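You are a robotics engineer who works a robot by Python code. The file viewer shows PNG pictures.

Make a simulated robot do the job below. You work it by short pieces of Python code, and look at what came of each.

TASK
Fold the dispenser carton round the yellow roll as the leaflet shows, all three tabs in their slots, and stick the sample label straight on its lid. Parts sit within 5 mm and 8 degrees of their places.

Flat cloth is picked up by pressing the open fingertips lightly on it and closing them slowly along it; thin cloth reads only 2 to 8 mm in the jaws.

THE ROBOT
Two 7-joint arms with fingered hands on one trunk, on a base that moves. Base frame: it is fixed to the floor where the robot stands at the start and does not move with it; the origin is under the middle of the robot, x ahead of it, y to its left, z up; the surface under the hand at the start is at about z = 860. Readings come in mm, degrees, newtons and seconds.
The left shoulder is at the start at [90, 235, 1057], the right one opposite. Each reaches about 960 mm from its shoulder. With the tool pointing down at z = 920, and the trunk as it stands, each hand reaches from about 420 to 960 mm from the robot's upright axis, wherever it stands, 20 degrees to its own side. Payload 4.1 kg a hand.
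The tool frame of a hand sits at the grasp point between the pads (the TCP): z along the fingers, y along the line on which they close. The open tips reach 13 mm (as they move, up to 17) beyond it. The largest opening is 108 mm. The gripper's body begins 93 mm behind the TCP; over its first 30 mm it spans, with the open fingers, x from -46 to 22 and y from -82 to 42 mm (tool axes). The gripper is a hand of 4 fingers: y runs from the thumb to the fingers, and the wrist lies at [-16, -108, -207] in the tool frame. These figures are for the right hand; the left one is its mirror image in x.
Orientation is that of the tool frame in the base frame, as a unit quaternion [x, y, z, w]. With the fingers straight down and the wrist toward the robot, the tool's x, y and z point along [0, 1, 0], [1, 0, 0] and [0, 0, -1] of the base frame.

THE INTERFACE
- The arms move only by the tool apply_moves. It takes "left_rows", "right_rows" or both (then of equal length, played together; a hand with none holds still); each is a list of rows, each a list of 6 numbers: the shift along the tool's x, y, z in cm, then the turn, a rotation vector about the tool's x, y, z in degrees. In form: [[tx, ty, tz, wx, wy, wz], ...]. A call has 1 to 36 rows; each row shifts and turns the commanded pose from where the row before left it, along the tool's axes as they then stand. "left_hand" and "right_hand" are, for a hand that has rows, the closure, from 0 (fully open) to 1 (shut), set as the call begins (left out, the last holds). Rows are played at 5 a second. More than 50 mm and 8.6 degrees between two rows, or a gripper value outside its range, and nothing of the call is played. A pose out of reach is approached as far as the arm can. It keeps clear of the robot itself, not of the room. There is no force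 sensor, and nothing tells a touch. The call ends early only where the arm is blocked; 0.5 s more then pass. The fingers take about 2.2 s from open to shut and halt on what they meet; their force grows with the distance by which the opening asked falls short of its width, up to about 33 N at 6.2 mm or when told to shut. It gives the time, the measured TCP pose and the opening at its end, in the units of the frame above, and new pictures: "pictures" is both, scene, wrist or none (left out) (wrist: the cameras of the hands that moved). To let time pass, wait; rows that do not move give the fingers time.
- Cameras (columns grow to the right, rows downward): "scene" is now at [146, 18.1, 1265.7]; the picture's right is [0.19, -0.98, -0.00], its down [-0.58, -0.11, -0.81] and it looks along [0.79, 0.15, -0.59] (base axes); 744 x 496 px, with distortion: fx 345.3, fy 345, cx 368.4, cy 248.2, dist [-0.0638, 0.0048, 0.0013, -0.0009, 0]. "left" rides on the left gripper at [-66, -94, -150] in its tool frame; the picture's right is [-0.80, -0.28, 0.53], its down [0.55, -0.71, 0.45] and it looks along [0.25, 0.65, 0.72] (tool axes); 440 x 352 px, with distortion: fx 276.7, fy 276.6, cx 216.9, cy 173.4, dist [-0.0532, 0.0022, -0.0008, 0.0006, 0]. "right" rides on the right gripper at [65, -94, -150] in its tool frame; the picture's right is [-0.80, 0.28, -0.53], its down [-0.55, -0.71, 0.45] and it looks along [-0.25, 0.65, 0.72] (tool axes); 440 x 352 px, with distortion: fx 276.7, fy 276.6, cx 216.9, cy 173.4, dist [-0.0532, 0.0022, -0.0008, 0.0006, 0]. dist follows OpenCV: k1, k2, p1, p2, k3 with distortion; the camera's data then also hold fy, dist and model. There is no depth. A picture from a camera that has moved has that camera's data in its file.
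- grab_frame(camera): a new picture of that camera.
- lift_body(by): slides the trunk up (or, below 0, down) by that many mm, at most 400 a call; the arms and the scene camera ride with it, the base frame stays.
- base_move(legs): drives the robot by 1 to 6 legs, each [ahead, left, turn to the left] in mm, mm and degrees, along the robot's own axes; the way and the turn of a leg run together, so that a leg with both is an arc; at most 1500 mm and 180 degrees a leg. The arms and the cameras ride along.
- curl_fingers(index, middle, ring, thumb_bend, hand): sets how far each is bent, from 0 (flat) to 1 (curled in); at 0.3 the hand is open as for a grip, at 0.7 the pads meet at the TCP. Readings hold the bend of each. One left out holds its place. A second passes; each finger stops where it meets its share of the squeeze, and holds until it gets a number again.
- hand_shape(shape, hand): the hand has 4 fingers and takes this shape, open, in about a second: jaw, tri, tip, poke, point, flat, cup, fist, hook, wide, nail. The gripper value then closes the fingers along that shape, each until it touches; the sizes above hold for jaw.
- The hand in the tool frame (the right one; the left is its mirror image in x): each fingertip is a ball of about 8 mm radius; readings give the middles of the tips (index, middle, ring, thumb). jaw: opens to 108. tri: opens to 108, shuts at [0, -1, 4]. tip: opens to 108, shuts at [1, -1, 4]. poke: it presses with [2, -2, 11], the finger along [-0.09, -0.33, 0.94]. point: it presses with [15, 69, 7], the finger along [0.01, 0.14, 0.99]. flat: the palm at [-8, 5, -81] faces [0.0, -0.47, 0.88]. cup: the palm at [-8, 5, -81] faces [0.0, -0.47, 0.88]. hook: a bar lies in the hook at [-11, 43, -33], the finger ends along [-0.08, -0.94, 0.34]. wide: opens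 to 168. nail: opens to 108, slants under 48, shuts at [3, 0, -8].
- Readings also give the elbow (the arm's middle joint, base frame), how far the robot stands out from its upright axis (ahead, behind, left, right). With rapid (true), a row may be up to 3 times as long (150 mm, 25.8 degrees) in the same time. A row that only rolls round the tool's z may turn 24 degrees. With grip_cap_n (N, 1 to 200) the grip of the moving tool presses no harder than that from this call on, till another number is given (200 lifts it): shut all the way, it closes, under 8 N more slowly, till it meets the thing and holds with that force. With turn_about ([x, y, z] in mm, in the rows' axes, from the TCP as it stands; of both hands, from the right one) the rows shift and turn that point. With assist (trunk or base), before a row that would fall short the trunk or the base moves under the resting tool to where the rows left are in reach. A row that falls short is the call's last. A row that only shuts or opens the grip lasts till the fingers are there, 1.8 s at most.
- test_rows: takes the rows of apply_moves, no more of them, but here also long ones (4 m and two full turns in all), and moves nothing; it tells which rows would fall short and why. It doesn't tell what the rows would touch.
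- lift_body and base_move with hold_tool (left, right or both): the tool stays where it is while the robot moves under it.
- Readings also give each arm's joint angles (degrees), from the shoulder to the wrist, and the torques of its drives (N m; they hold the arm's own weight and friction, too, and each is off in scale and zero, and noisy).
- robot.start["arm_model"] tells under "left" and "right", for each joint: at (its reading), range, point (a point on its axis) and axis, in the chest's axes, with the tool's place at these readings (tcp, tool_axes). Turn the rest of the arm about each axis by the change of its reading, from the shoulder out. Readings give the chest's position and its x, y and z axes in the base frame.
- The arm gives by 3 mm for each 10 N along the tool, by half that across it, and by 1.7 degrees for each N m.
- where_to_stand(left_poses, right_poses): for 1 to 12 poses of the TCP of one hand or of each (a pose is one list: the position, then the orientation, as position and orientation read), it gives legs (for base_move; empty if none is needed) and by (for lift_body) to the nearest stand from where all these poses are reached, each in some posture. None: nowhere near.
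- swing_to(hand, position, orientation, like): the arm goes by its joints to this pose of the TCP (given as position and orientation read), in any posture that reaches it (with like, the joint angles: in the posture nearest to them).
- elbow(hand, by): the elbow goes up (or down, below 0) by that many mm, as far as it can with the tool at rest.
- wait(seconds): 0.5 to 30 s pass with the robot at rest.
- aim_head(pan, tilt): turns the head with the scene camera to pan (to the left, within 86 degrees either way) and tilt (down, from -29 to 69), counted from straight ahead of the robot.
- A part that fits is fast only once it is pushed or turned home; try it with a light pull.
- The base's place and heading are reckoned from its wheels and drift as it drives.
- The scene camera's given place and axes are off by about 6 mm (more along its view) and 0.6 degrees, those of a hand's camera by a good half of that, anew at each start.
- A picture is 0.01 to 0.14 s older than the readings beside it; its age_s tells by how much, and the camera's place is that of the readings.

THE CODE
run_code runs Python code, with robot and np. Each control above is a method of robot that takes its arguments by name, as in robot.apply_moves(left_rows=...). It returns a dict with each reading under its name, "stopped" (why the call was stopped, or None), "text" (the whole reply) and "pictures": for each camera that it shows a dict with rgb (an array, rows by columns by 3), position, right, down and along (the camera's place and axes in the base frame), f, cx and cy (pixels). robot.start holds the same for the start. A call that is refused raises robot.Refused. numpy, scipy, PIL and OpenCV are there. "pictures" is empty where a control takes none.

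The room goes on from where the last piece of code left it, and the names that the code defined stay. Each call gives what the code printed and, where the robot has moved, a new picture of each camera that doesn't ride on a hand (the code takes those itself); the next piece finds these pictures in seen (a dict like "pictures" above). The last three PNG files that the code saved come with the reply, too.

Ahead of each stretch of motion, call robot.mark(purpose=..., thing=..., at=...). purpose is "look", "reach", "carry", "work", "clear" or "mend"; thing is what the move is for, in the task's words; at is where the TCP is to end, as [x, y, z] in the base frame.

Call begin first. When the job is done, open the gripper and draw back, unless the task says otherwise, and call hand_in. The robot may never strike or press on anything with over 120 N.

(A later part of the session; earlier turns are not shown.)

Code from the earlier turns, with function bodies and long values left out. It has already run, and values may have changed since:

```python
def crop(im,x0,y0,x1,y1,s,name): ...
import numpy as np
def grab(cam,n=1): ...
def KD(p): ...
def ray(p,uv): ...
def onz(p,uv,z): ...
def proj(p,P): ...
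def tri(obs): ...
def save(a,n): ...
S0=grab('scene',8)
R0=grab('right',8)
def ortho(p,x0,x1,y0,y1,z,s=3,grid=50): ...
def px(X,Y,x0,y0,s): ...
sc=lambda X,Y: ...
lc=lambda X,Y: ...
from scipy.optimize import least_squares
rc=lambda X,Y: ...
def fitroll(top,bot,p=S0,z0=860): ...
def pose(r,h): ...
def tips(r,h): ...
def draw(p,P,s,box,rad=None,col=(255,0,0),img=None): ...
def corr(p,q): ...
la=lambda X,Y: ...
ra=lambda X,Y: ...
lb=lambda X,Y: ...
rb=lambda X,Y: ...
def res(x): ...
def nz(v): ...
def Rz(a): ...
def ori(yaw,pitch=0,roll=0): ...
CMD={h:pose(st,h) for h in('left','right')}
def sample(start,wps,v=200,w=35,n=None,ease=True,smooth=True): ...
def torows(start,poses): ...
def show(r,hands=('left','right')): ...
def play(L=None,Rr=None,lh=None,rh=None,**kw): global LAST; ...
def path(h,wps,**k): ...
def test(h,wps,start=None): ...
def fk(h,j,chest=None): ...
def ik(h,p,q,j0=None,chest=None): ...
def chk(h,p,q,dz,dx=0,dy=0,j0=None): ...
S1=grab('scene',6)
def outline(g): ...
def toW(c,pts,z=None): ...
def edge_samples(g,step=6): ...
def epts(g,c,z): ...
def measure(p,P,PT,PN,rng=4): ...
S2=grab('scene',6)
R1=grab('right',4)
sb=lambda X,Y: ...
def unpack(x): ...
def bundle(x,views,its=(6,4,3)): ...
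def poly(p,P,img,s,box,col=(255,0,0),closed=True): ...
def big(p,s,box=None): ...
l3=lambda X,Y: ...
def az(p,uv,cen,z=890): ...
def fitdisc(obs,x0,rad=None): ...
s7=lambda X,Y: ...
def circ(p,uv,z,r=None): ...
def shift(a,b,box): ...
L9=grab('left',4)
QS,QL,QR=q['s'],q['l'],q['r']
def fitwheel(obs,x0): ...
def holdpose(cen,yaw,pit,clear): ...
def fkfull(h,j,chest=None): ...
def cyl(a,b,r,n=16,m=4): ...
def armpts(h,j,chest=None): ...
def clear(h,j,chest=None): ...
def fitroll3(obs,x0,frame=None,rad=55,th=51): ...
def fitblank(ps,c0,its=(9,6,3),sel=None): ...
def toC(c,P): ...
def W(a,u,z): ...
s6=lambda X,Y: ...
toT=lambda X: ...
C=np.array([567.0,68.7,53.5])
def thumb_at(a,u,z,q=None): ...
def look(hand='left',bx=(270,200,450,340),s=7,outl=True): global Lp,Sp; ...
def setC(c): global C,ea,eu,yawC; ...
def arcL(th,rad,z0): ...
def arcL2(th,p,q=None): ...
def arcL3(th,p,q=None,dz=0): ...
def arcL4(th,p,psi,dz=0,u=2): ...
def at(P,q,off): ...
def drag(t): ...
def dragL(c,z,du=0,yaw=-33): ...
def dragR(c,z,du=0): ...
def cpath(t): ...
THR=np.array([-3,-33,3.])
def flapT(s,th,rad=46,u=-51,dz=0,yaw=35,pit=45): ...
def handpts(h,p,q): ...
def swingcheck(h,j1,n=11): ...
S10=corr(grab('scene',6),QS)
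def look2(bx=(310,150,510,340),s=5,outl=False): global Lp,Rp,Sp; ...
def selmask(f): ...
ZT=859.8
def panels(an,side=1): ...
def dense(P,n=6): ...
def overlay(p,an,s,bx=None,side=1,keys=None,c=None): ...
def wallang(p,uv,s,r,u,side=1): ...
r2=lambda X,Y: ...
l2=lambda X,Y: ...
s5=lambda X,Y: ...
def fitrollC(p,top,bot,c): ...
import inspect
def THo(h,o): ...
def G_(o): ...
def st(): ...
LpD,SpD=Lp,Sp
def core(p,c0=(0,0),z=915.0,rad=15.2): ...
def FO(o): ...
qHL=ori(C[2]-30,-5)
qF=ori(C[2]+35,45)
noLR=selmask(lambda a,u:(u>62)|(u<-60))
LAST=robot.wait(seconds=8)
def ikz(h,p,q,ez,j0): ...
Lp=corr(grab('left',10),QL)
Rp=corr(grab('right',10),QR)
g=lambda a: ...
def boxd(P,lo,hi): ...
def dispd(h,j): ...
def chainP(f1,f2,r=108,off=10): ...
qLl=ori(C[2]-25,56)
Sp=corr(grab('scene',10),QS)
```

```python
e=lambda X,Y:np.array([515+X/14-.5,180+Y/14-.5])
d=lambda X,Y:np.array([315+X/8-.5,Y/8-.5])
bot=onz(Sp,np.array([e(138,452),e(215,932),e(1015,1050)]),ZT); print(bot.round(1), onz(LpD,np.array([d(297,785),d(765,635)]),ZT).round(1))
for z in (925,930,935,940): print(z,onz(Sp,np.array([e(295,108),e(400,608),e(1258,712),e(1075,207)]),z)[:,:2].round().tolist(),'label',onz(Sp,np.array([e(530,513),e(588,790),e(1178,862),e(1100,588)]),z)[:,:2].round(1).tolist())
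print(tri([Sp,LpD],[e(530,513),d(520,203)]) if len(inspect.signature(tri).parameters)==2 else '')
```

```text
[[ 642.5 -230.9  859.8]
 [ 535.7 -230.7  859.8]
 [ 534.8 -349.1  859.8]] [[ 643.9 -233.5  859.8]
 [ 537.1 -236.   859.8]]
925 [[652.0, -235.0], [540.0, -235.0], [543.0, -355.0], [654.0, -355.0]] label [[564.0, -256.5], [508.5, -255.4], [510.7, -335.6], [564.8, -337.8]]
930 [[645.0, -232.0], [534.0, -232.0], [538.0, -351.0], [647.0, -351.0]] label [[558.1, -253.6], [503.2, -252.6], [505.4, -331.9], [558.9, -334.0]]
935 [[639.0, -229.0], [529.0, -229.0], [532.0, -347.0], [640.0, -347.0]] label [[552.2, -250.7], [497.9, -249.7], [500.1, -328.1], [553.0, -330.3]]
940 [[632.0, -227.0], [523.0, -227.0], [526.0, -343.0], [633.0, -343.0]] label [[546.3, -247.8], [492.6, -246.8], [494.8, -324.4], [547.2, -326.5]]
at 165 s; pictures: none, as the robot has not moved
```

```python
def dispd(h,j):
    p,q,_,_=fkfull(h,j); A=armpts(h,j); A['hand']=handpts(h,p,q)
    return {k:int(min(boxd(v,[535,-350,860],[645,-231,930]),boxd(v,[503,-334,928],[558,-252,932]),v[:,2].min()-860+(999 if k in('hand','elb') else 0))) for k,v in A.items()}
for yaw,pit,roll in ((62,35,0),(62,22,0),(50,25,0),(40,25,0),(75,22,0),(62,25,20)):
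    p_,q_=at(W(62,229,10),ori(C[2]+yaw,pit,roll),THR); print(yaw,pit,roll)
    for j0 in ([60,50,-75,90,90,-40,0],[60,50,-75,90,-60,40,110]):
      for ez in (1000,1150):
        j,e_=ikz('right',p_,q_,ez,j0); print('   ',j.astype(int).tolist(),e_,dispd('right',j))
```

```text
62 35 0
    [50, 24, -33, 69, 86, -38, -42] 0.0 {'fore': 63, 'j6': 14, 'j7': 30, 'elb': 194, 'cam': 81, 'hand': 85}
    [73, 35, -79, 60, 163, -20, -82] 0.0 {'fore': 102, 'j6': 32, 'j7': 34, 'elb': 205, 'cam': 81, 'hand': 99}
    [51, 21, -34, 44, -65, 40, 101] 0.0 {'fore': 0, 'j6': 0, 'j7': 32, 'elb': 188, 'cam': 83, 'hand': 89}
    [76, 36, -104, 68, 58, 20, 33] 0.0 {'fore': 25, 'j6': 22, 'j7': 34, 'elb': 218, 'cam': 82, 'hand': 94}
62 22 0
    [53, 15, -24, 65, 66, -55, -34] 0.0 {'fore': 92, 'j6': 70, 'j7': 86, 'elb': 180, 'cam': 116, 'hand': 114}
    [75, 34, -80, 65, 118, -21, -36] 0.0 {'fore': 129, 'j6': 64, 'j7': 78, 'elb': 208, 'cam': 115, 'hand': 101}
    [54, 8, 4, 41, -119, 61, 114] 0.0 {'fore': 23, 'j6': 13, 'j7': 86, 'elb': 178, 'cam': 120, 'hand': 110}
    [77, 33, -104, 55, 11, 20, 81] 0.0 {'fore': 24, 'j6': 3, 'j7': 76, 'elb': 211, 'cam': 112, 'hand': 101}
50 25 0
    [51, 23, -40, 74, 55, -38, -6] 0.0 {'fore': 84, 'j6': 67, 'j7': 80, 'elb': 190, 'cam': 108, 'hand': 108}
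    [72, 36, -93, 68, 21, -1, 68] 0.1 {'fore': 44, 'j6': 27, 'j7': 81, 'elb': 208, 'cam': 108, 'hand': 108}
    [51, 20, -26, 51, -103, 40, 135] 0.0 {'fore': 16, 'j6': 2, 'j7': 76, 'elb': 188, 'cam': 106, 'hand': 105}
    [72, 36, -94, 68, 20, 0, 69] 0.1 {'fore': 40, 'j6': 24, 'j7': 76, 'elb': 209, 'cam': 103, 'hand': 108}
40 25 0
    [51, 25, -48, 76, 35, -34, 20] 0.0 {'fore': 83, 'j6': 86, 'j7': 88, 'elb': 191, 'cam': 106, 'hand': 113}
    [76, 36, -100, 63, -30, -4, 129] 0.0 {'fore': 33, 'j6': 22, 'j7': 91, 'elb': 218, 'cam': 108, 'hand': 117}
    [51, 22, -29, 58, -120, 35, 159] 0.0 {'fore': 38, 'j6': 33, 'j7': 93, 'elb': 190, 'cam': 111, 'hand': 117}
    [76, 36, -100, 62, -32, -4, 132] 0.0 {'fore': 32, 'j6': 17, 'j7': 90, 'elb': 218, 'cam': 108, 'hand': 113}
75 22 0
    [58, 6, 0, 50, 61, -73, -59] 0.2 {'fore': 96, 'j6': 56, 'j7': 67, 'elb': 173, 'cam': 90, 'hand': 99}
    [77, 28, -76, 47, 141, -41, -69] 0.0 {'fore': 144, 'j6': 71, 'j7': 79, 'elb': 203, 'cam': 98, 'hand': 108}
    [62, 1, 43, 29, -148, 76, 92] 0.3 {'fore': 11, 'j6': 5, 'j7': 69, 'elb': 174, 'cam': 92, 'hand': 101}
    [80, 27, -115, 42, 20, 41, 74] 0.0 {'fore': 27, 'j6': 4, 'j7': 77, 'elb': 207, 'cam': 99, 'hand': 108}
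62 25 20
    [68, 11, -7, 26, 83, -69, -58] 3.3 {'fore': 102, 'j6': 36, 'j7': 43, 'elb': 188, 'cam': 84, 'hand': 90}
    [72, 12, -15, 19, 93, -67, -62] 2.9 {'fore': 116, 'j6': 44, 'j7': 50, 'elb': 199, 'cam': 89, 'hand': 94}
    [76, 15, -146, 15, 56, 63, 88] 4.4 {'fore': 0, 'j6': 0, 'j7': 47, 'elb': 183, 'cam': 86, 'hand': 89}
    [78, 16, -146, 22, 57, 61, 85] 4.2 {'fore': 0, 'j6': 0, 'j7': 42, 'elb': 188, 'cam': 86, 'hand': 94}
at 165 s; pictures: none, as the robot has not moved
```

```python
qS1=ori(C[2]+58,16); oL=THo('left',95)
wr1=[flapT(1,76,rad=46,u=-52),flapT(1,58,rad=48,u=-53),at(W(116,-56,40),qF,THR)]
wr2=[at(W(128,-30,80),ori(C[2]+40,30),THR),at(W(115,70,105),ori(C[2]+50,12),THR),at(W(96,226,65),qS1,THR)]
wl=[at(W(-10,6,78),qHL,FO(95)),at(W(20,-8,94),ori(C[2]-27,25),FO(95)),at(W(48,-96,-6),ori(C[2]-25,52),oL),at(W(53,-80,-15),qLl,oL),at(W(53,-67.5,-15),qLl,oL)]
test('right',wr1+wr2);test('left',wl)
Ra=path('right',wr1,v=60); Rb=sample(Ra[-1],wr2,v=150); Lb=path('left',wl,v=110)
print(len(Ra),len(Rb),len(Lb))
for p_,q_ in Lb: print(toC(C,p_+q_.apply(np.array(LAST['left_fingertips']))).round()[[0,2,3]].tolist())
```

```text
every row is in reach
right fingertips at the last pose, as now bent (base frame): [[687.0, -15.0, 942.0], [703.0, -24.0, 942.0], [717.0, -35.0, 946.0], [661.0, -73.0, 925.0]]
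every row is in reach
left fingertips at the last pose, as now bent (base frame): [[418.0, -56.0, 938.0], [427.0, -39.0, 938.0], [434.0, -23.0, 941.0], [371.0, -12.0, 848.0]]
6 12 12
[[-3.0, 1.0, 71.0], [-35.0, 21.0, 73.0], [-74.0, -84.0, 82.0]]
[[-1.0, 1.0, 81.0], [-33.0, 21.0, 84.0], [-72.0, -85.0, 85.0]]
[[4.0, -0.0, 85.0], [-29.0, 19.0, 88.0], [-65.0, -88.0, 78.0]]
[[10.0, -3.0, 89.0], [-22.0, 15.0, 92.0], [-56.0, -90.0, 69.0]]
[[19.0, -7.0, 91.0], [-15.0, 10.0, 94.0], [-45.0, -93.0, 59.0]]
[[28.0, -12.0, 93.0], [-6.0, 5.0, 96.0], [-33.0, -95.0, 49.0]]
[[41.0, -18.0, 93.0], [7.0, -2.0, 96.0], [-16.0, -96.0, 38.0]]
[[59.0, -26.0, 91.0], [25.0, -10.0, 93.0], [6.0, -98.0, 24.0]]
[[78.0, -33.0, 86.0], [43.0, -18.0, 89.0], [28.0, -98.0, 10.0]]
[[90.0, -39.0, 81.0], [55.0, -25.0, 83.0], [46.0, -96.0, -4.0]]
[[94.0, -27.0, 76.0], [59.0, -13.0, 78.0], [53.0, -77.0, -15.0]]
[[94.0, -17.0, 76.0], [59.0, -3.0, 78.0], [52.0, -67.0, -15.0]]
at 165 s; pictures: scene
```

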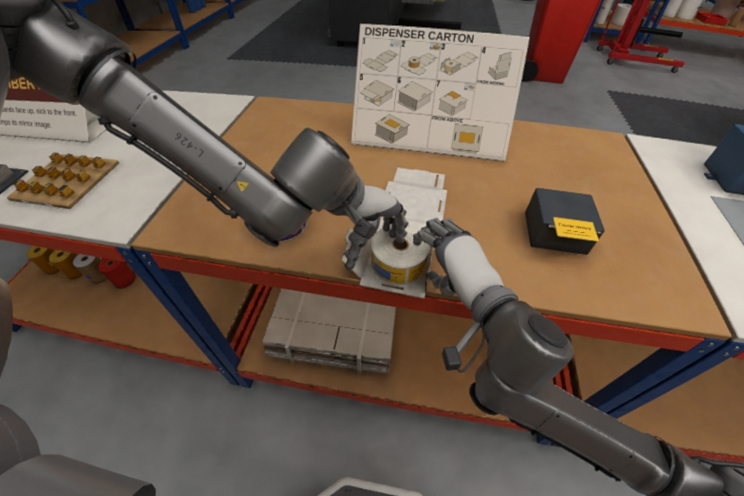

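```python
robot.mark(purpose='reach',thing='lid of the carton',at=list(wr2[-1][0]))
r=play(None,Ra[:-1]+sample(Ra[-2],wr1[-1:]+wr2,v=140)); st()
print(dispd('right',r['right_joint angles']))
look2(bx=(310,150,510,320),s=6,outl=False)
```

```text
right [676.3 -46.1 938.7] err [-0.4 -0.3  1.9] [-0.   0.2  0.3] open 50.4 jaw j [74.8, 40.3, -74.5, 76.5, 92.6, -29.5, -9.2] elb [311.1, -376.4, 1167.4]
left tipsC [[-2.3, 2.8, 65.7], [-18.8, 12.7, 66.2], [-34.0, 23.3, 68.7], [-73.6, -82.5, 74.5]]
right tipsC [[36.8, 247.9, 83.4], [45.6, 263.7, 84.6], [56.7, 278.6, 87.6], [96.6, 225.0, 67.3]]
{'fore': 165, 'j6': 138, 'j7': 120, 'elb': 229, 'cam': 148, 'hand': 117}
at 169 s; pictures: scene, l.png, a.png
```

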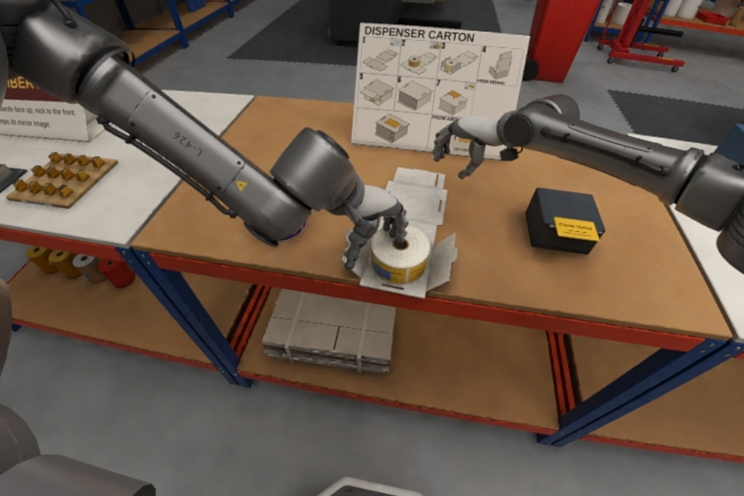

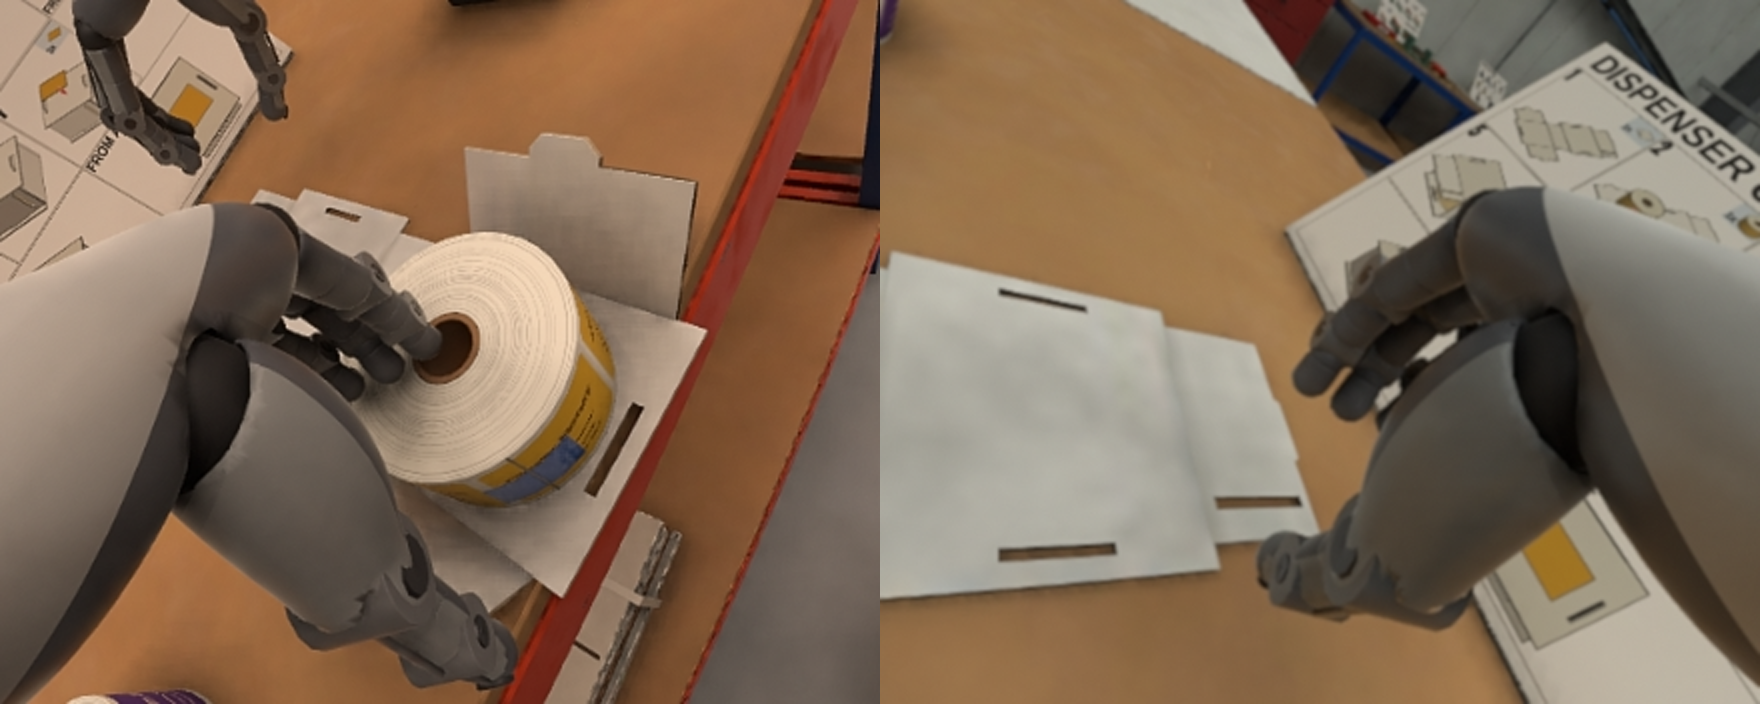

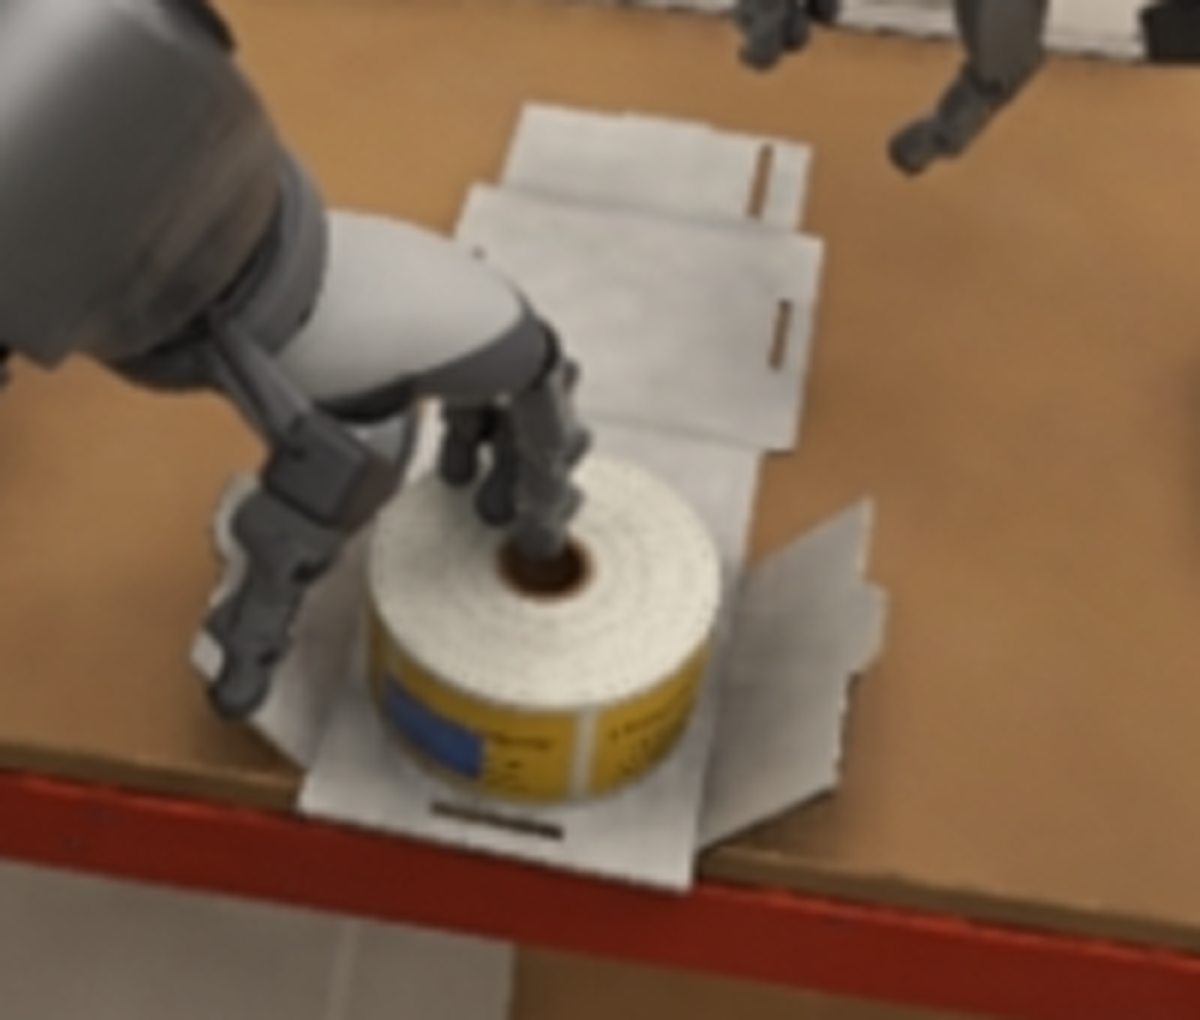

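```python
c1=fitblank([Sp],C,its=(5,3,2),sel=noLR); c2=fitblank([Rp],c1,its=(8,4,2),sel=noLR)
print('R',wallang(Lp,np.array([696/2-.5,183/2-.5]),1,60,-58.6),wallang(Lp,np.array([466/2-.5,148/2-.5]),1,60,58.6))
robot.mark(purpose='reach',thing='lid of the carton',at=list(at(W(88,226,10.5),ori(C[2]+58,20),THR)[0]))
LAST=robot.curl_fingers(index=.08,middle=.08,ring=.08,hand='right'); print(LAST['right_fingertips'],LAST['right_bend'],pose(LAST,'right')[0],CMD['right'][0])
```

```text
blank [440.8  36.   -3.3] 97 0.17
blank [441.5  33.8  -2.9] 68 0.15
R (np.float64(53.2), np.float64(1.4)) (np.float64(52.7), np.float64(0.7))
[[12.2, 89.7, -12.6], [-10.6, 92.0, -5.4], [-33.3, 88.8, -12.5], [-2.5, -33.4, 2.6]] [0.12, 0.14, 0.13, 0.36] [676.2 -46.4 938.8] [676.73187999 -45.80785042 936.77981783]
at 170 s; pictures: scene
```

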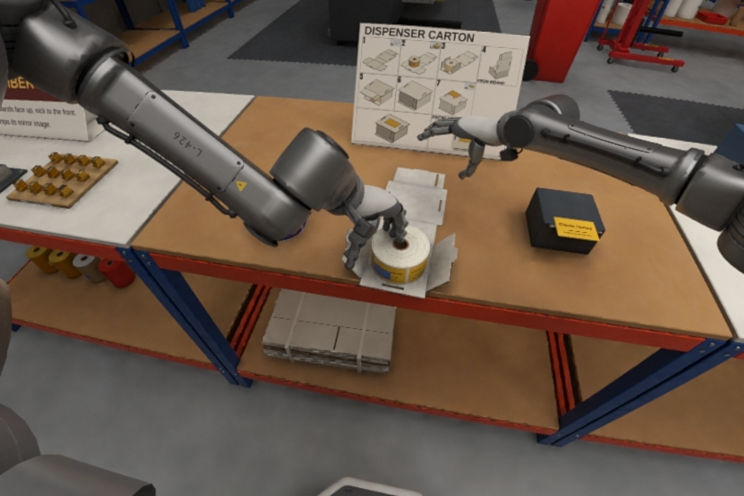

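```python
setC([441.0,35.8,-3.25])
qS1=ori(C[2]+58,20); THR2=np.array([-2.5,-33.4,2.6])
wl[-2]=at(W(53,-80,-15),qLl,oL); wl[-1]=at(W(53,-67.5,-15),qLl,oL)
Lb=path('left',wl,v=110); Rb=path('right',[at(W(90,226,10.5),qS1,THR2)],n=len(Lb))
r=play(Lb,Rb); st(); print(dispd('right',r['right_joint angles']),clear('left',r['left_joint angles']))
look2(bx=(310,150,510,320),s=6,outl=False)
```

```text
left [391.2 -33.8 892.2] err [-1.8 -1.4 -0.1] [ 0.  -0.2 -0.1] open 95.5 jaw j [60.9, 35.8, -113.1, 114.0, -53.4, -83.7, 121.8] elb [275.1, 385.7, 1055.6]
right [675.6 -40.6 885.8] err [-1.5 -0.1  1.6] [-0.2 -0.1 -0. ] open 114.5 fingers j [69.8, 38.0, -75.4, 74.5, 91.3, -21.7, -12.6] elb [307.2, -373.2, 1130.1]
left tipsC [[95.5, -18.8, 75.7], [77.7, -11.4, 76.4], [60.5, -4.6, 78.0], [53.9, -68.5, -15.0]]
right tipsC [[-13.5, 273.3, 72.8], [-10.4, 297.4, 69.9], [8.6, 311.8, 74.3], [90.2, 224.5, 12.2]]
{'fore': 110, 'j6': 71, 'j7': 74, 'elb': 207, 'cam': 107, 'hand': 84} {'fore': (109, 150), 'j6': (114, 232), 'j7': (93, 247), 'elb': (152, 172), 'cam': (158, 351)}
at 174 s; pictures: scene, l.png, a.png
```

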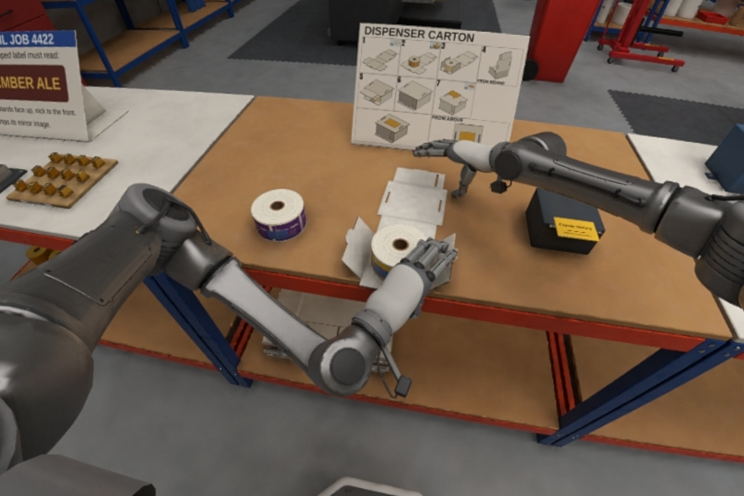

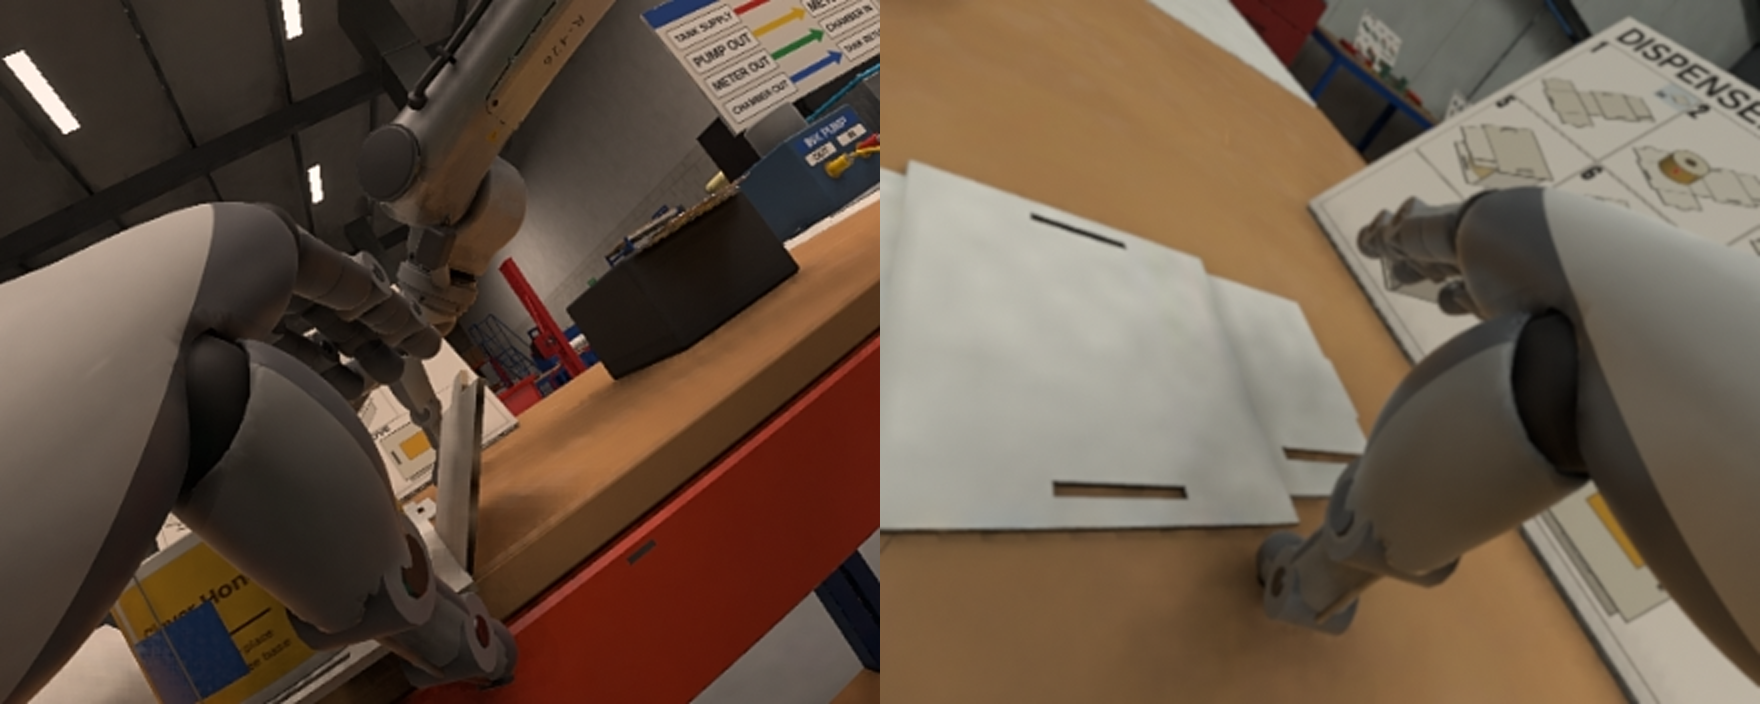

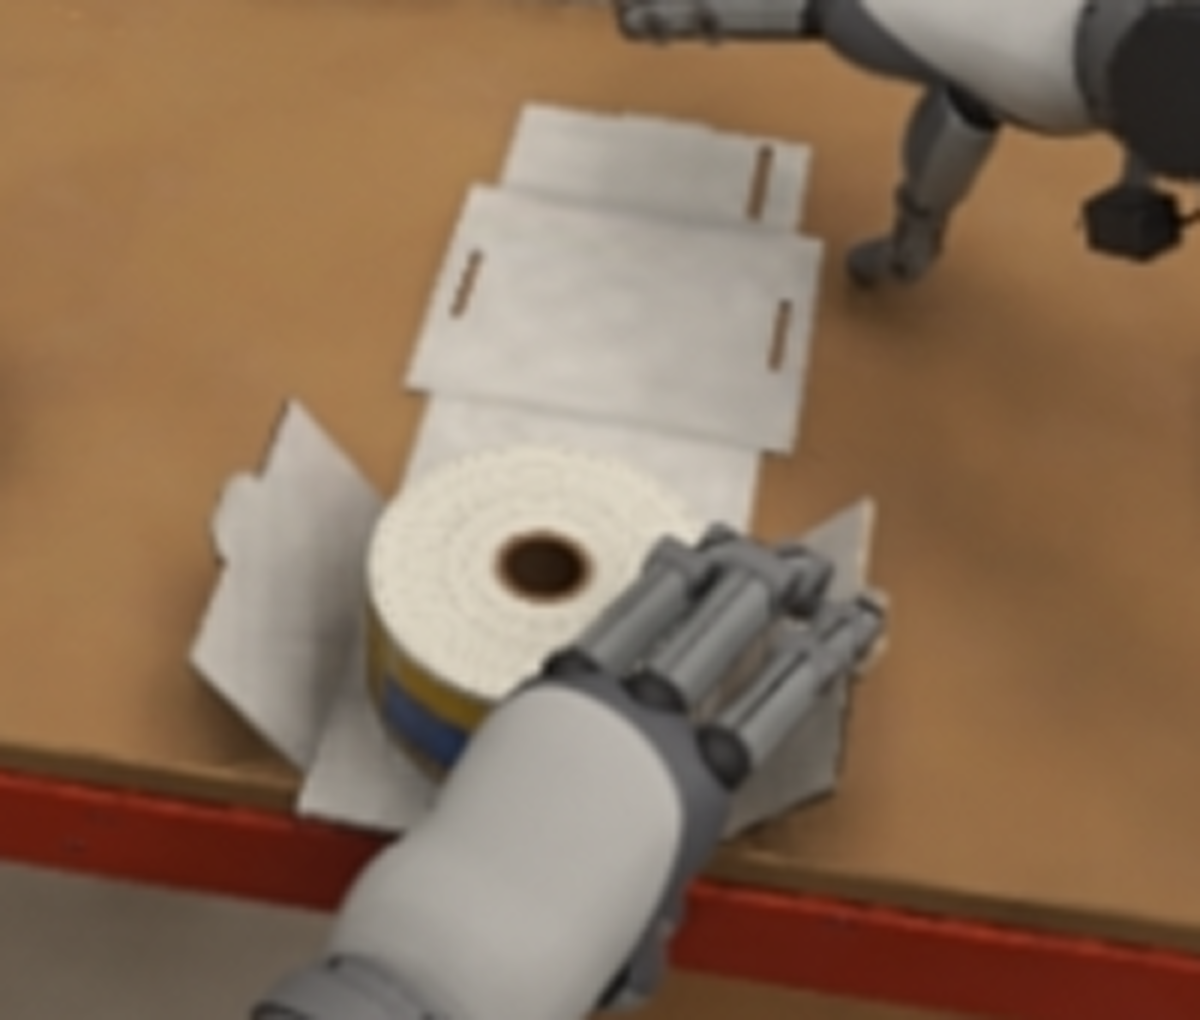

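```python
wl=[at(W(53.5,-66.3,-10),qLl,oL),at(W(53,-65.8,3),qLl,oL),at(W(51,-64.5,20),qLl,oL)]
robot.mark(purpose='work',thing='carton base, to raise the lid edge',at=list(wl[-1][0]))
r=play(path('left',wl,v=35),None); st()
look2(bx=(310,150,510,320),s=6,outl=False)
```

```text
left [395.6 -32.2 928.6] err [-0.5 -1.6  1.3] [-0.1 -0.2 -0.1] open 94.9 jaw j [64.0, 37.9, -111.9, 118.8, -50.5, -83.9, 119.6] elb [282.3, 388.1, 1079.4]
left tipsC [[93.6, -14.5, 112.2], [75.7, -7.1, 112.8], [58.6, -0.2, 114.4], [52.1, -64.2, 21.4]]
right tipsC [[-13.8, 273.2, 72.4], [-10.7, 297.3, 69.5], [8.4, 311.7, 73.9], [89.9, 224.4, 11.8]]
at 176 s; pictures: scene, l.png, a.png
```

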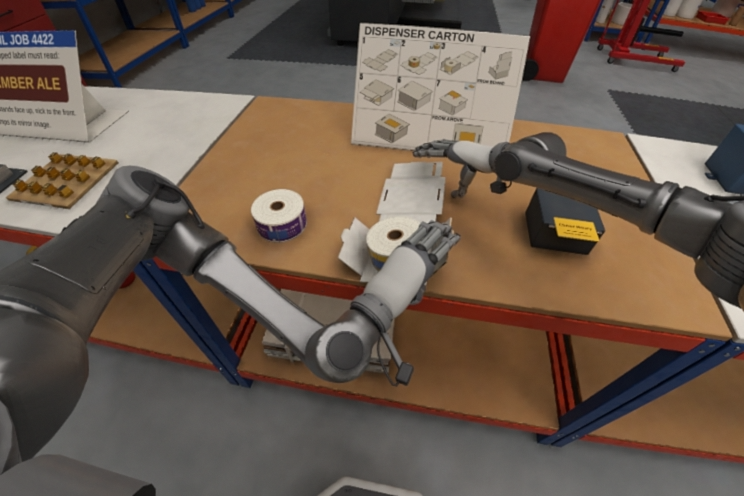

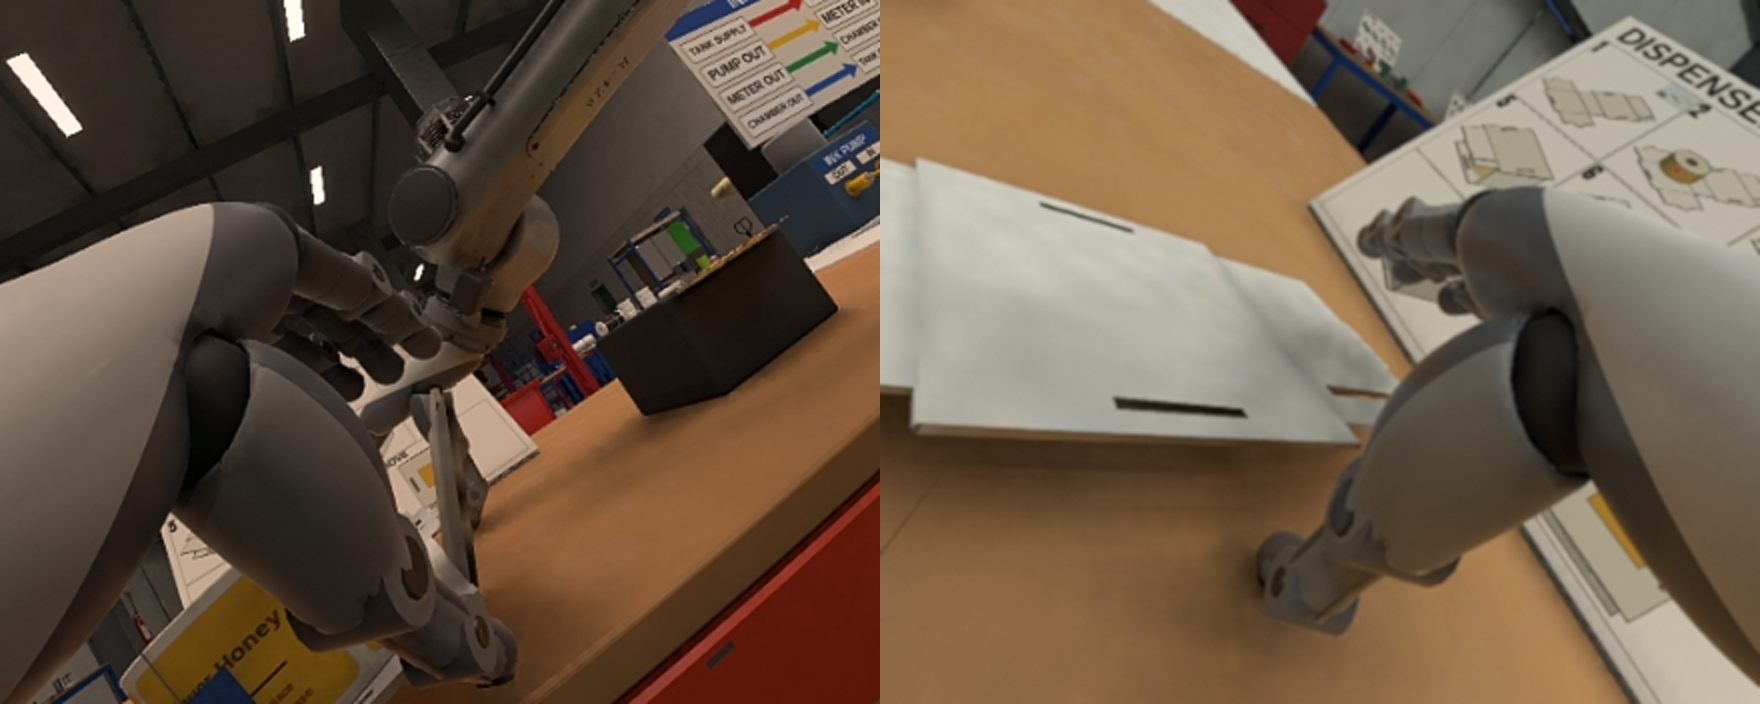

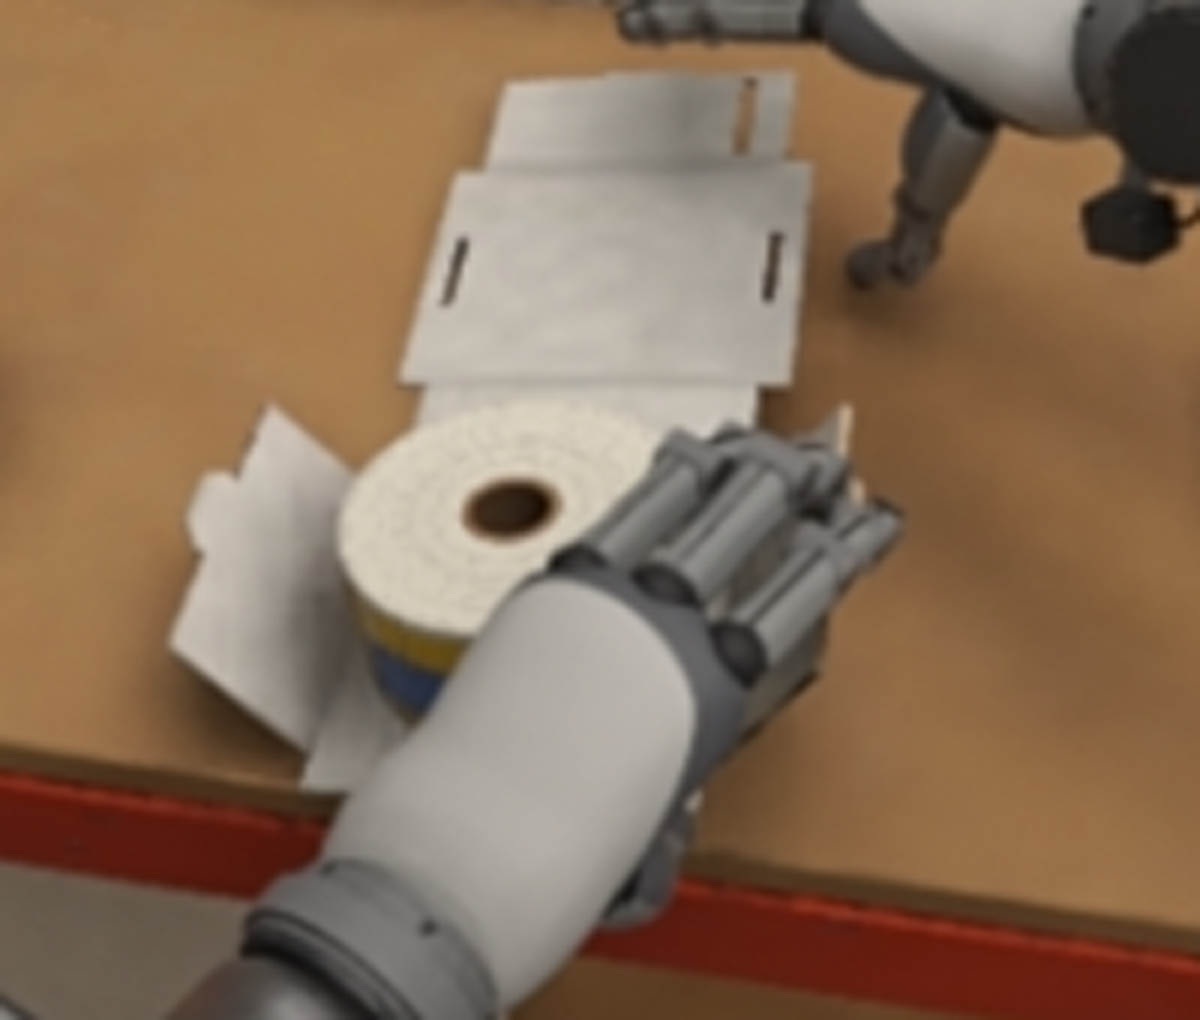

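```python
s6=lambda X,Y:np.array([310+X/6-.5,150+Y/6-.5]); rr2=lambda X,Y:np.array([(X-880)/2-.5,Y/2-.5]); ll2=lambda X,Y:np.array([X/2-.5,Y/2-.5])
for nm,a_,b_ in (('near R',s6(792,385),rr2(913,424)),('far R',s6(812,162),rr2(1358,441)),('near L',s6(400,380),rr2(917,158)),('far L',s6(457,172),rr2(1207,245))):
    X,er=tri([(Sp,a_),(Rp,b_)]); print(nm,toC(C,X).round(1),er)
```

```text
near R [[ 66.5 127.5  32.2]] [np.float64(0.9), np.float64(0.9)]
far R [[ 61.5 248.8  38.6]] [np.float64(0.5), np.float64(0.5)]
near L [[-73.9 124.    4.2]] [np.float64(0.0), np.float64(0.0)]
far L [[-78.5 246.9   8.7]] [np.float64(0.9), np.float64(0.9)]
at 176 s; pictures: none, as the robot has not moved
```

```python
wr=[at(W(56,231,12),qS1,THR2)]
robot.mark(purpose='reach',thing='lid of the carton',at=list(wr[-1][0]))
Rr=path('right',wr,v=50)
qH2=ori(C[2]-35,30)
wl0=[at(W(53,-65.8,3),qLl,oL),at(W(53.5,-66.8,-13),qLl,oL)]
wl=[at(W(53,-84,-15),qLl,oL),at(W(25,-100,0),ori(C[2]-28,48),oL),at(W(-6,-10,80),qH2,FO(95)),at(W(-10,-8,59),qH2,FO(95))]
La=path('left',wl0,v=35); Lb=sample(La[-1],wl,v=100)
for p_,q_ in Lb: print(toC(C,p_+q_.apply(np.array(LAST['left_fingertips']))).round()[[0,2,3]].tolist())
test('left',wl0+wl)
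r=play([CMD['left']]*len(Rr)+La,Rr); st()
look2(bx=(310,150,510,320),s=6,outl=False)
```

```text
[[95.0, -27.0, 76.0], [60.0, -13.0, 78.0], [53.0, -77.0, -15.0]]
[[89.0, -38.0, 77.0], [55.0, -23.0, 79.0], [44.0, -91.0, -10.0]]
[[73.0, -41.0, 81.0], [39.0, -24.0, 84.0], [23.0, -100.0, 1.0]]
[[55.0, -37.0, 82.0], [21.0, -20.0, 85.0], [0.0, -99.0, 8.0]]
[[34.0, -30.0, 83.0], [1.0, -12.0, 86.0], [-25.0, -95.0, 14.0]]
[[16.0, -23.0, 83.0], [-16.0, -3.0, 85.0], [-47.0, -90.0, 20.0]]
[[4.0, -17.0, 81.0], [-28.0, 4.0, 84.0], [-63.0, -86.0, 24.0]]
[[-1.0, -14.0, 71.0], [-33.0, 7.0, 74.0], [-70.0, -84.0, 17.0]]
[[-2.0, -14.0, 58.0], [-34.0, 7.0, 61.0], [-71.0, -83.0, 5.0]]
every row is in reach
left fingertips at the last pose, as now bent (base frame): [[427.0, 39.0, 921.0], [438.0, 54.0, 921.0], [449.0, 69.0, 924.0], [361.0, 111.0, 867.0]]
left [394.3 -33.8 895.9] err [ 0.6 -0.9  1.6] [ 0.  -0.2 -0.1] open 93.8 jaw j [61.4, 36.1, -113.0, 114.1, -53.0, -83.5, 121.9] elb [277.2, 382.0, 1057.6]
right [680.8  -6.5 883.5] err [-3.2  0.4 -2.2] [-0.1 -0.   0.1] open 114.8 fingers j [70.9, 33.7, -75.9, 71.1, 88.8, -21.5, -10.0] elb [313.8, -344.5, 1125.8]
left tipsC [[95.3, -15.7, 79.4], [77.5, -8.3, 80.1], [60.4, -1.5, 81.7], [55.0, -65.5, -11.9]]
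right tipsC [[-47.8, 276.4, 70.6], [-44.8, 300.6, 67.7], [-25.8, 315.0, 72.0], [55.9, 227.8, 9.9]]
at 179 s; pictures: scene, l.png, a.png
```

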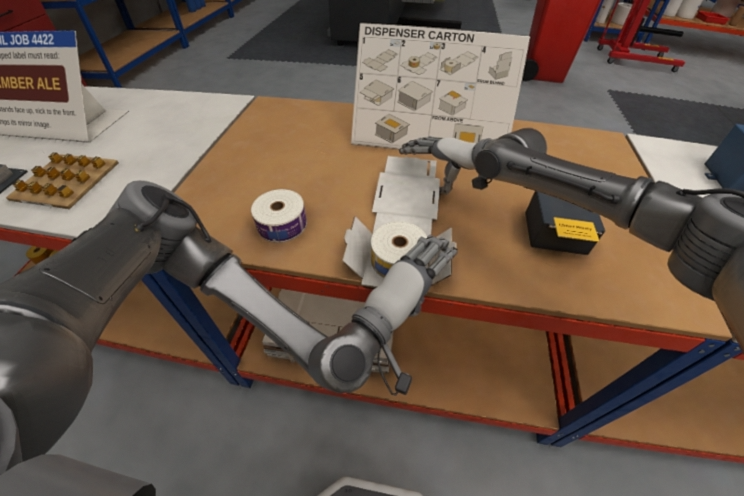

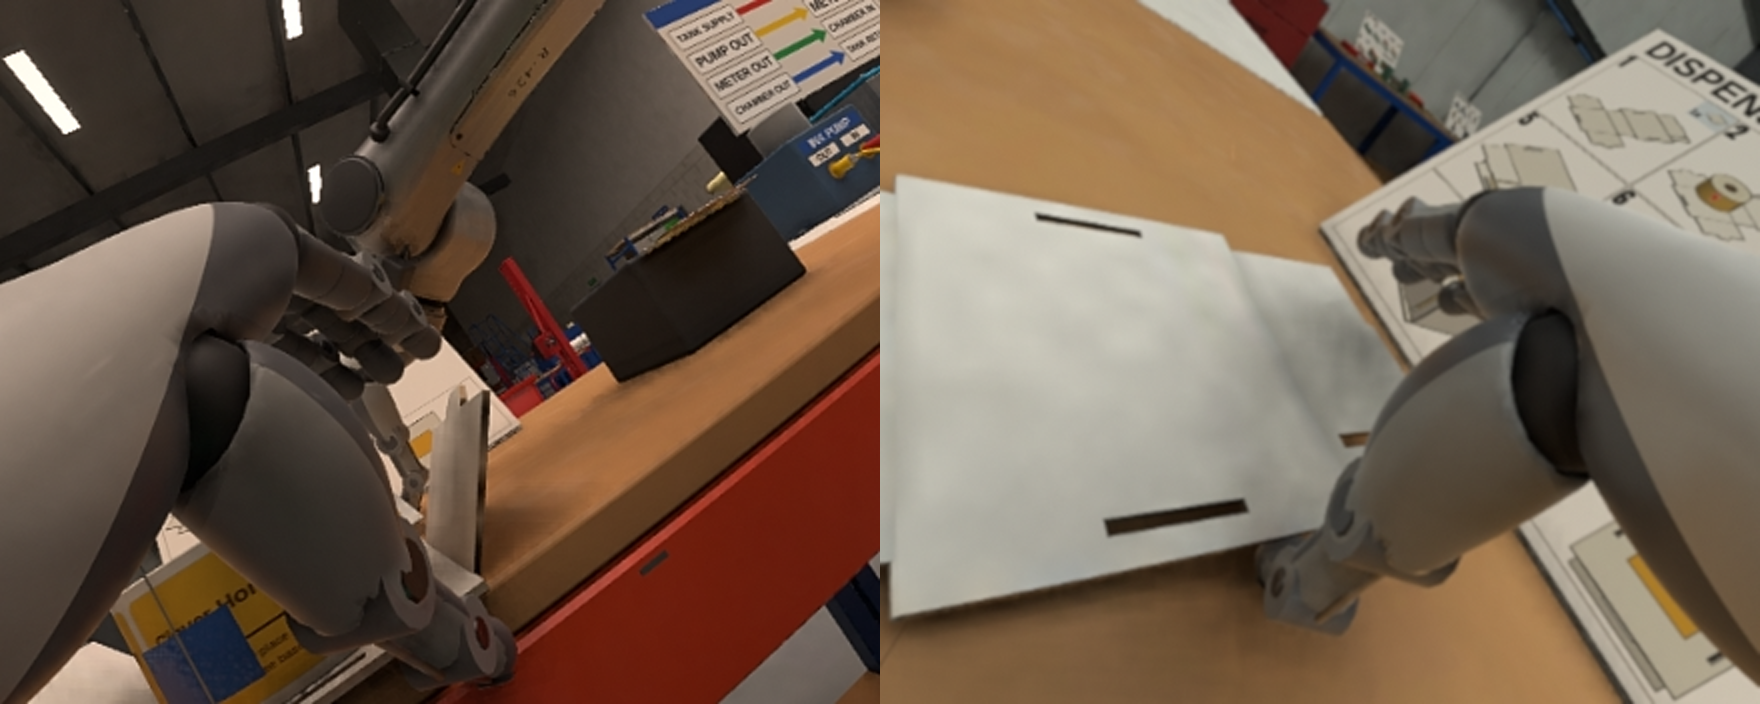

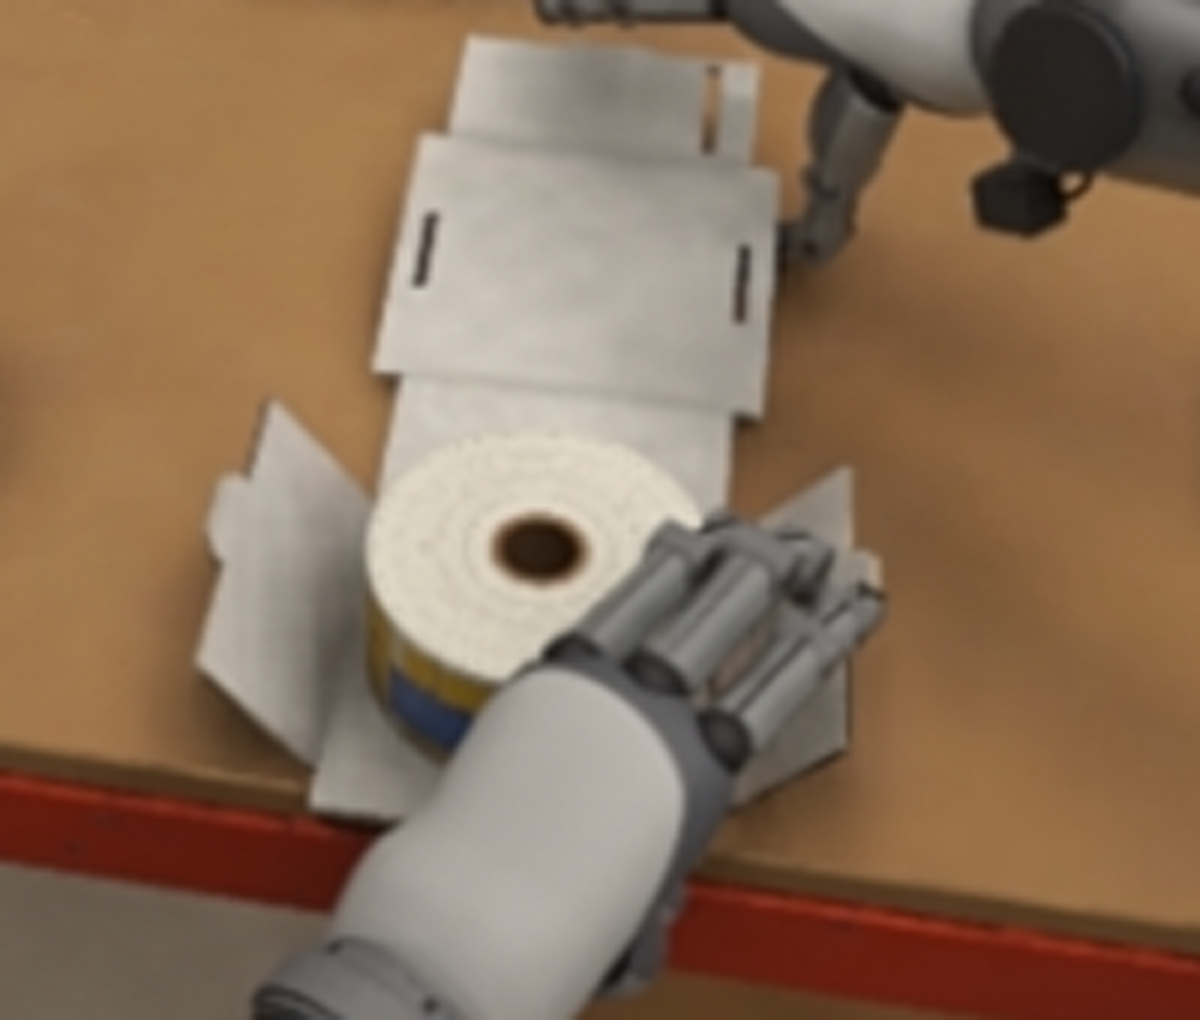

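```python
def fitpts(obs,an0,c0=None,free=(0,1,2,3,4),fixC=False,prior=.02,verbose=True):
    "obs: (pic,uv,key,index,side)"
    c0=np.array(C if c0 is None else c0,float); an0=np.array(an0,float); free=list(free)
    def un(x):
        an=an0.copy(); an[free]=x[3:]; return (c0 if fixC else x[:3]),an
    def f(x):
        c,an=un(x); P={s:panels(an,s) for s in(-1,0,1)}; o=[]
        for p,uv,k,i,s in obs:
            X=toW(c,P[s][k][i]); o.append((proj(p,X)[0]-uv)*np.linalg.norm(X[0]-p['position'])/p['f'])
        return np.r_[np.concatenate(o),prior*(x[3:]-an0[free]),prior*(x[:3]-c0)]
    s=least_squares(f,np.r_[c0,an0[free]],loss='soft_l1'); c,an=un(s.x)
    if verbose: print('C',c.round(1),'an',an.round(1),'res mm',np.linalg.norm(s.fun[:2*len(obs)].reshape(-1,2),axis=1).round(1))
    return c,an
obs=[(Sp,s6(373,372),'lid',0,1),(Sp,s6(762,415),'lid',1,1),(Sp,s6(780,170),'lid',2,1),(Sp,s6(423,132),'lid',3,1),(Sp,s6(468,36),'front',7,1),(Sp,s6(760,65),'front',2,1),
 (Sp,s6(310,805),'base',0,1),(Sp,s6(273,398),'L',8,1),(Sp,s6(197,662),'L',1,1),(Sp,s6(850,465),'R',8,1),(Sp,s6(849,745),'R',1,1),
 (Rp,rr2(897,175),'lid',0,1),(Rp,rr2(892,613),'lid',1,1),(Rp,rr2(1225,235),'lid',3,1),(Rp,rr2(1332,267),'front',7,1)]
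c,an=fitpts(obs,(54,53,5,3,0)); setC(c); st(); print(core(Sp))
```

```text
C [450.   38.2   1.3] an [51.7 52.1  4.6  3.6 -0.5] res mm [1.1 0.4 0.4 0.7 0.9 0.5 0.8 1.1 0.2 0.8 0.4 0.9 1.8 0.6 1.1]
left tipsC [[96.0, -32.2, 79.4], [78.8, -23.4, 80.1], [62.3, -15.3, 81.7], [51.9, -78.7, -11.9]]
right tipsC [[-23.6, 270.3, 70.6], [-18.7, 294.1, 67.7], [1.5, 307.0, 72.0], [75.9, 213.7, 9.9]]
(array([-0.3, -1.4]), np.float64(14.9), 36)
at 179 s; pictures: none, as the robot has not moved
```

```python
Rp=corr(grab('right',8),QR)
save(big(Rp,10,(100,215,260,335)),'r.png')
obsR_=[o for o in obs if o[0] is not Sp]; obsR_=[(Rp,)+o[1:] for o in obsR_]+[(Rp,rr2(1104,519),'lid2',1,1),(Rp,rr2(1243,498),'lid2',2,1),(Rp,rr2(1108,536),'lid2',0,1),(Rp,rr2(1249,512),'lid2',3,1),(Rp,rr2(1036,212),'lid1',0,1),(Rp,rr2(1139,230),'lid1',3,1)]
c2,an2=fitpts(obsR_,an,free=(2,3,4))
print(toC(c2,tips(LAST,'right')[3]).round(1), proj(Rp,tips(LAST,'right')[3]))
P=panels(an2,-1)['lid']; print(P.round(1))
```

```text
C [451.3  38.8   1.4] an [51.7 52.1  4.7  3.4  0.4] res mm [0.7 1.3 0.1 0.3 2.  0.6 2.  0.7 2.4 0.9]
[[ 77.1 212.2   9.9]] [[197.03493555 283.35871175]]
[[-72.  121.5   5. ]
 [ 72.  121.5   5. ]
 [ 72.  244.6  22.5]
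 [-72.  244.6  22.5]]
at 179 s; pictures: r.png
```

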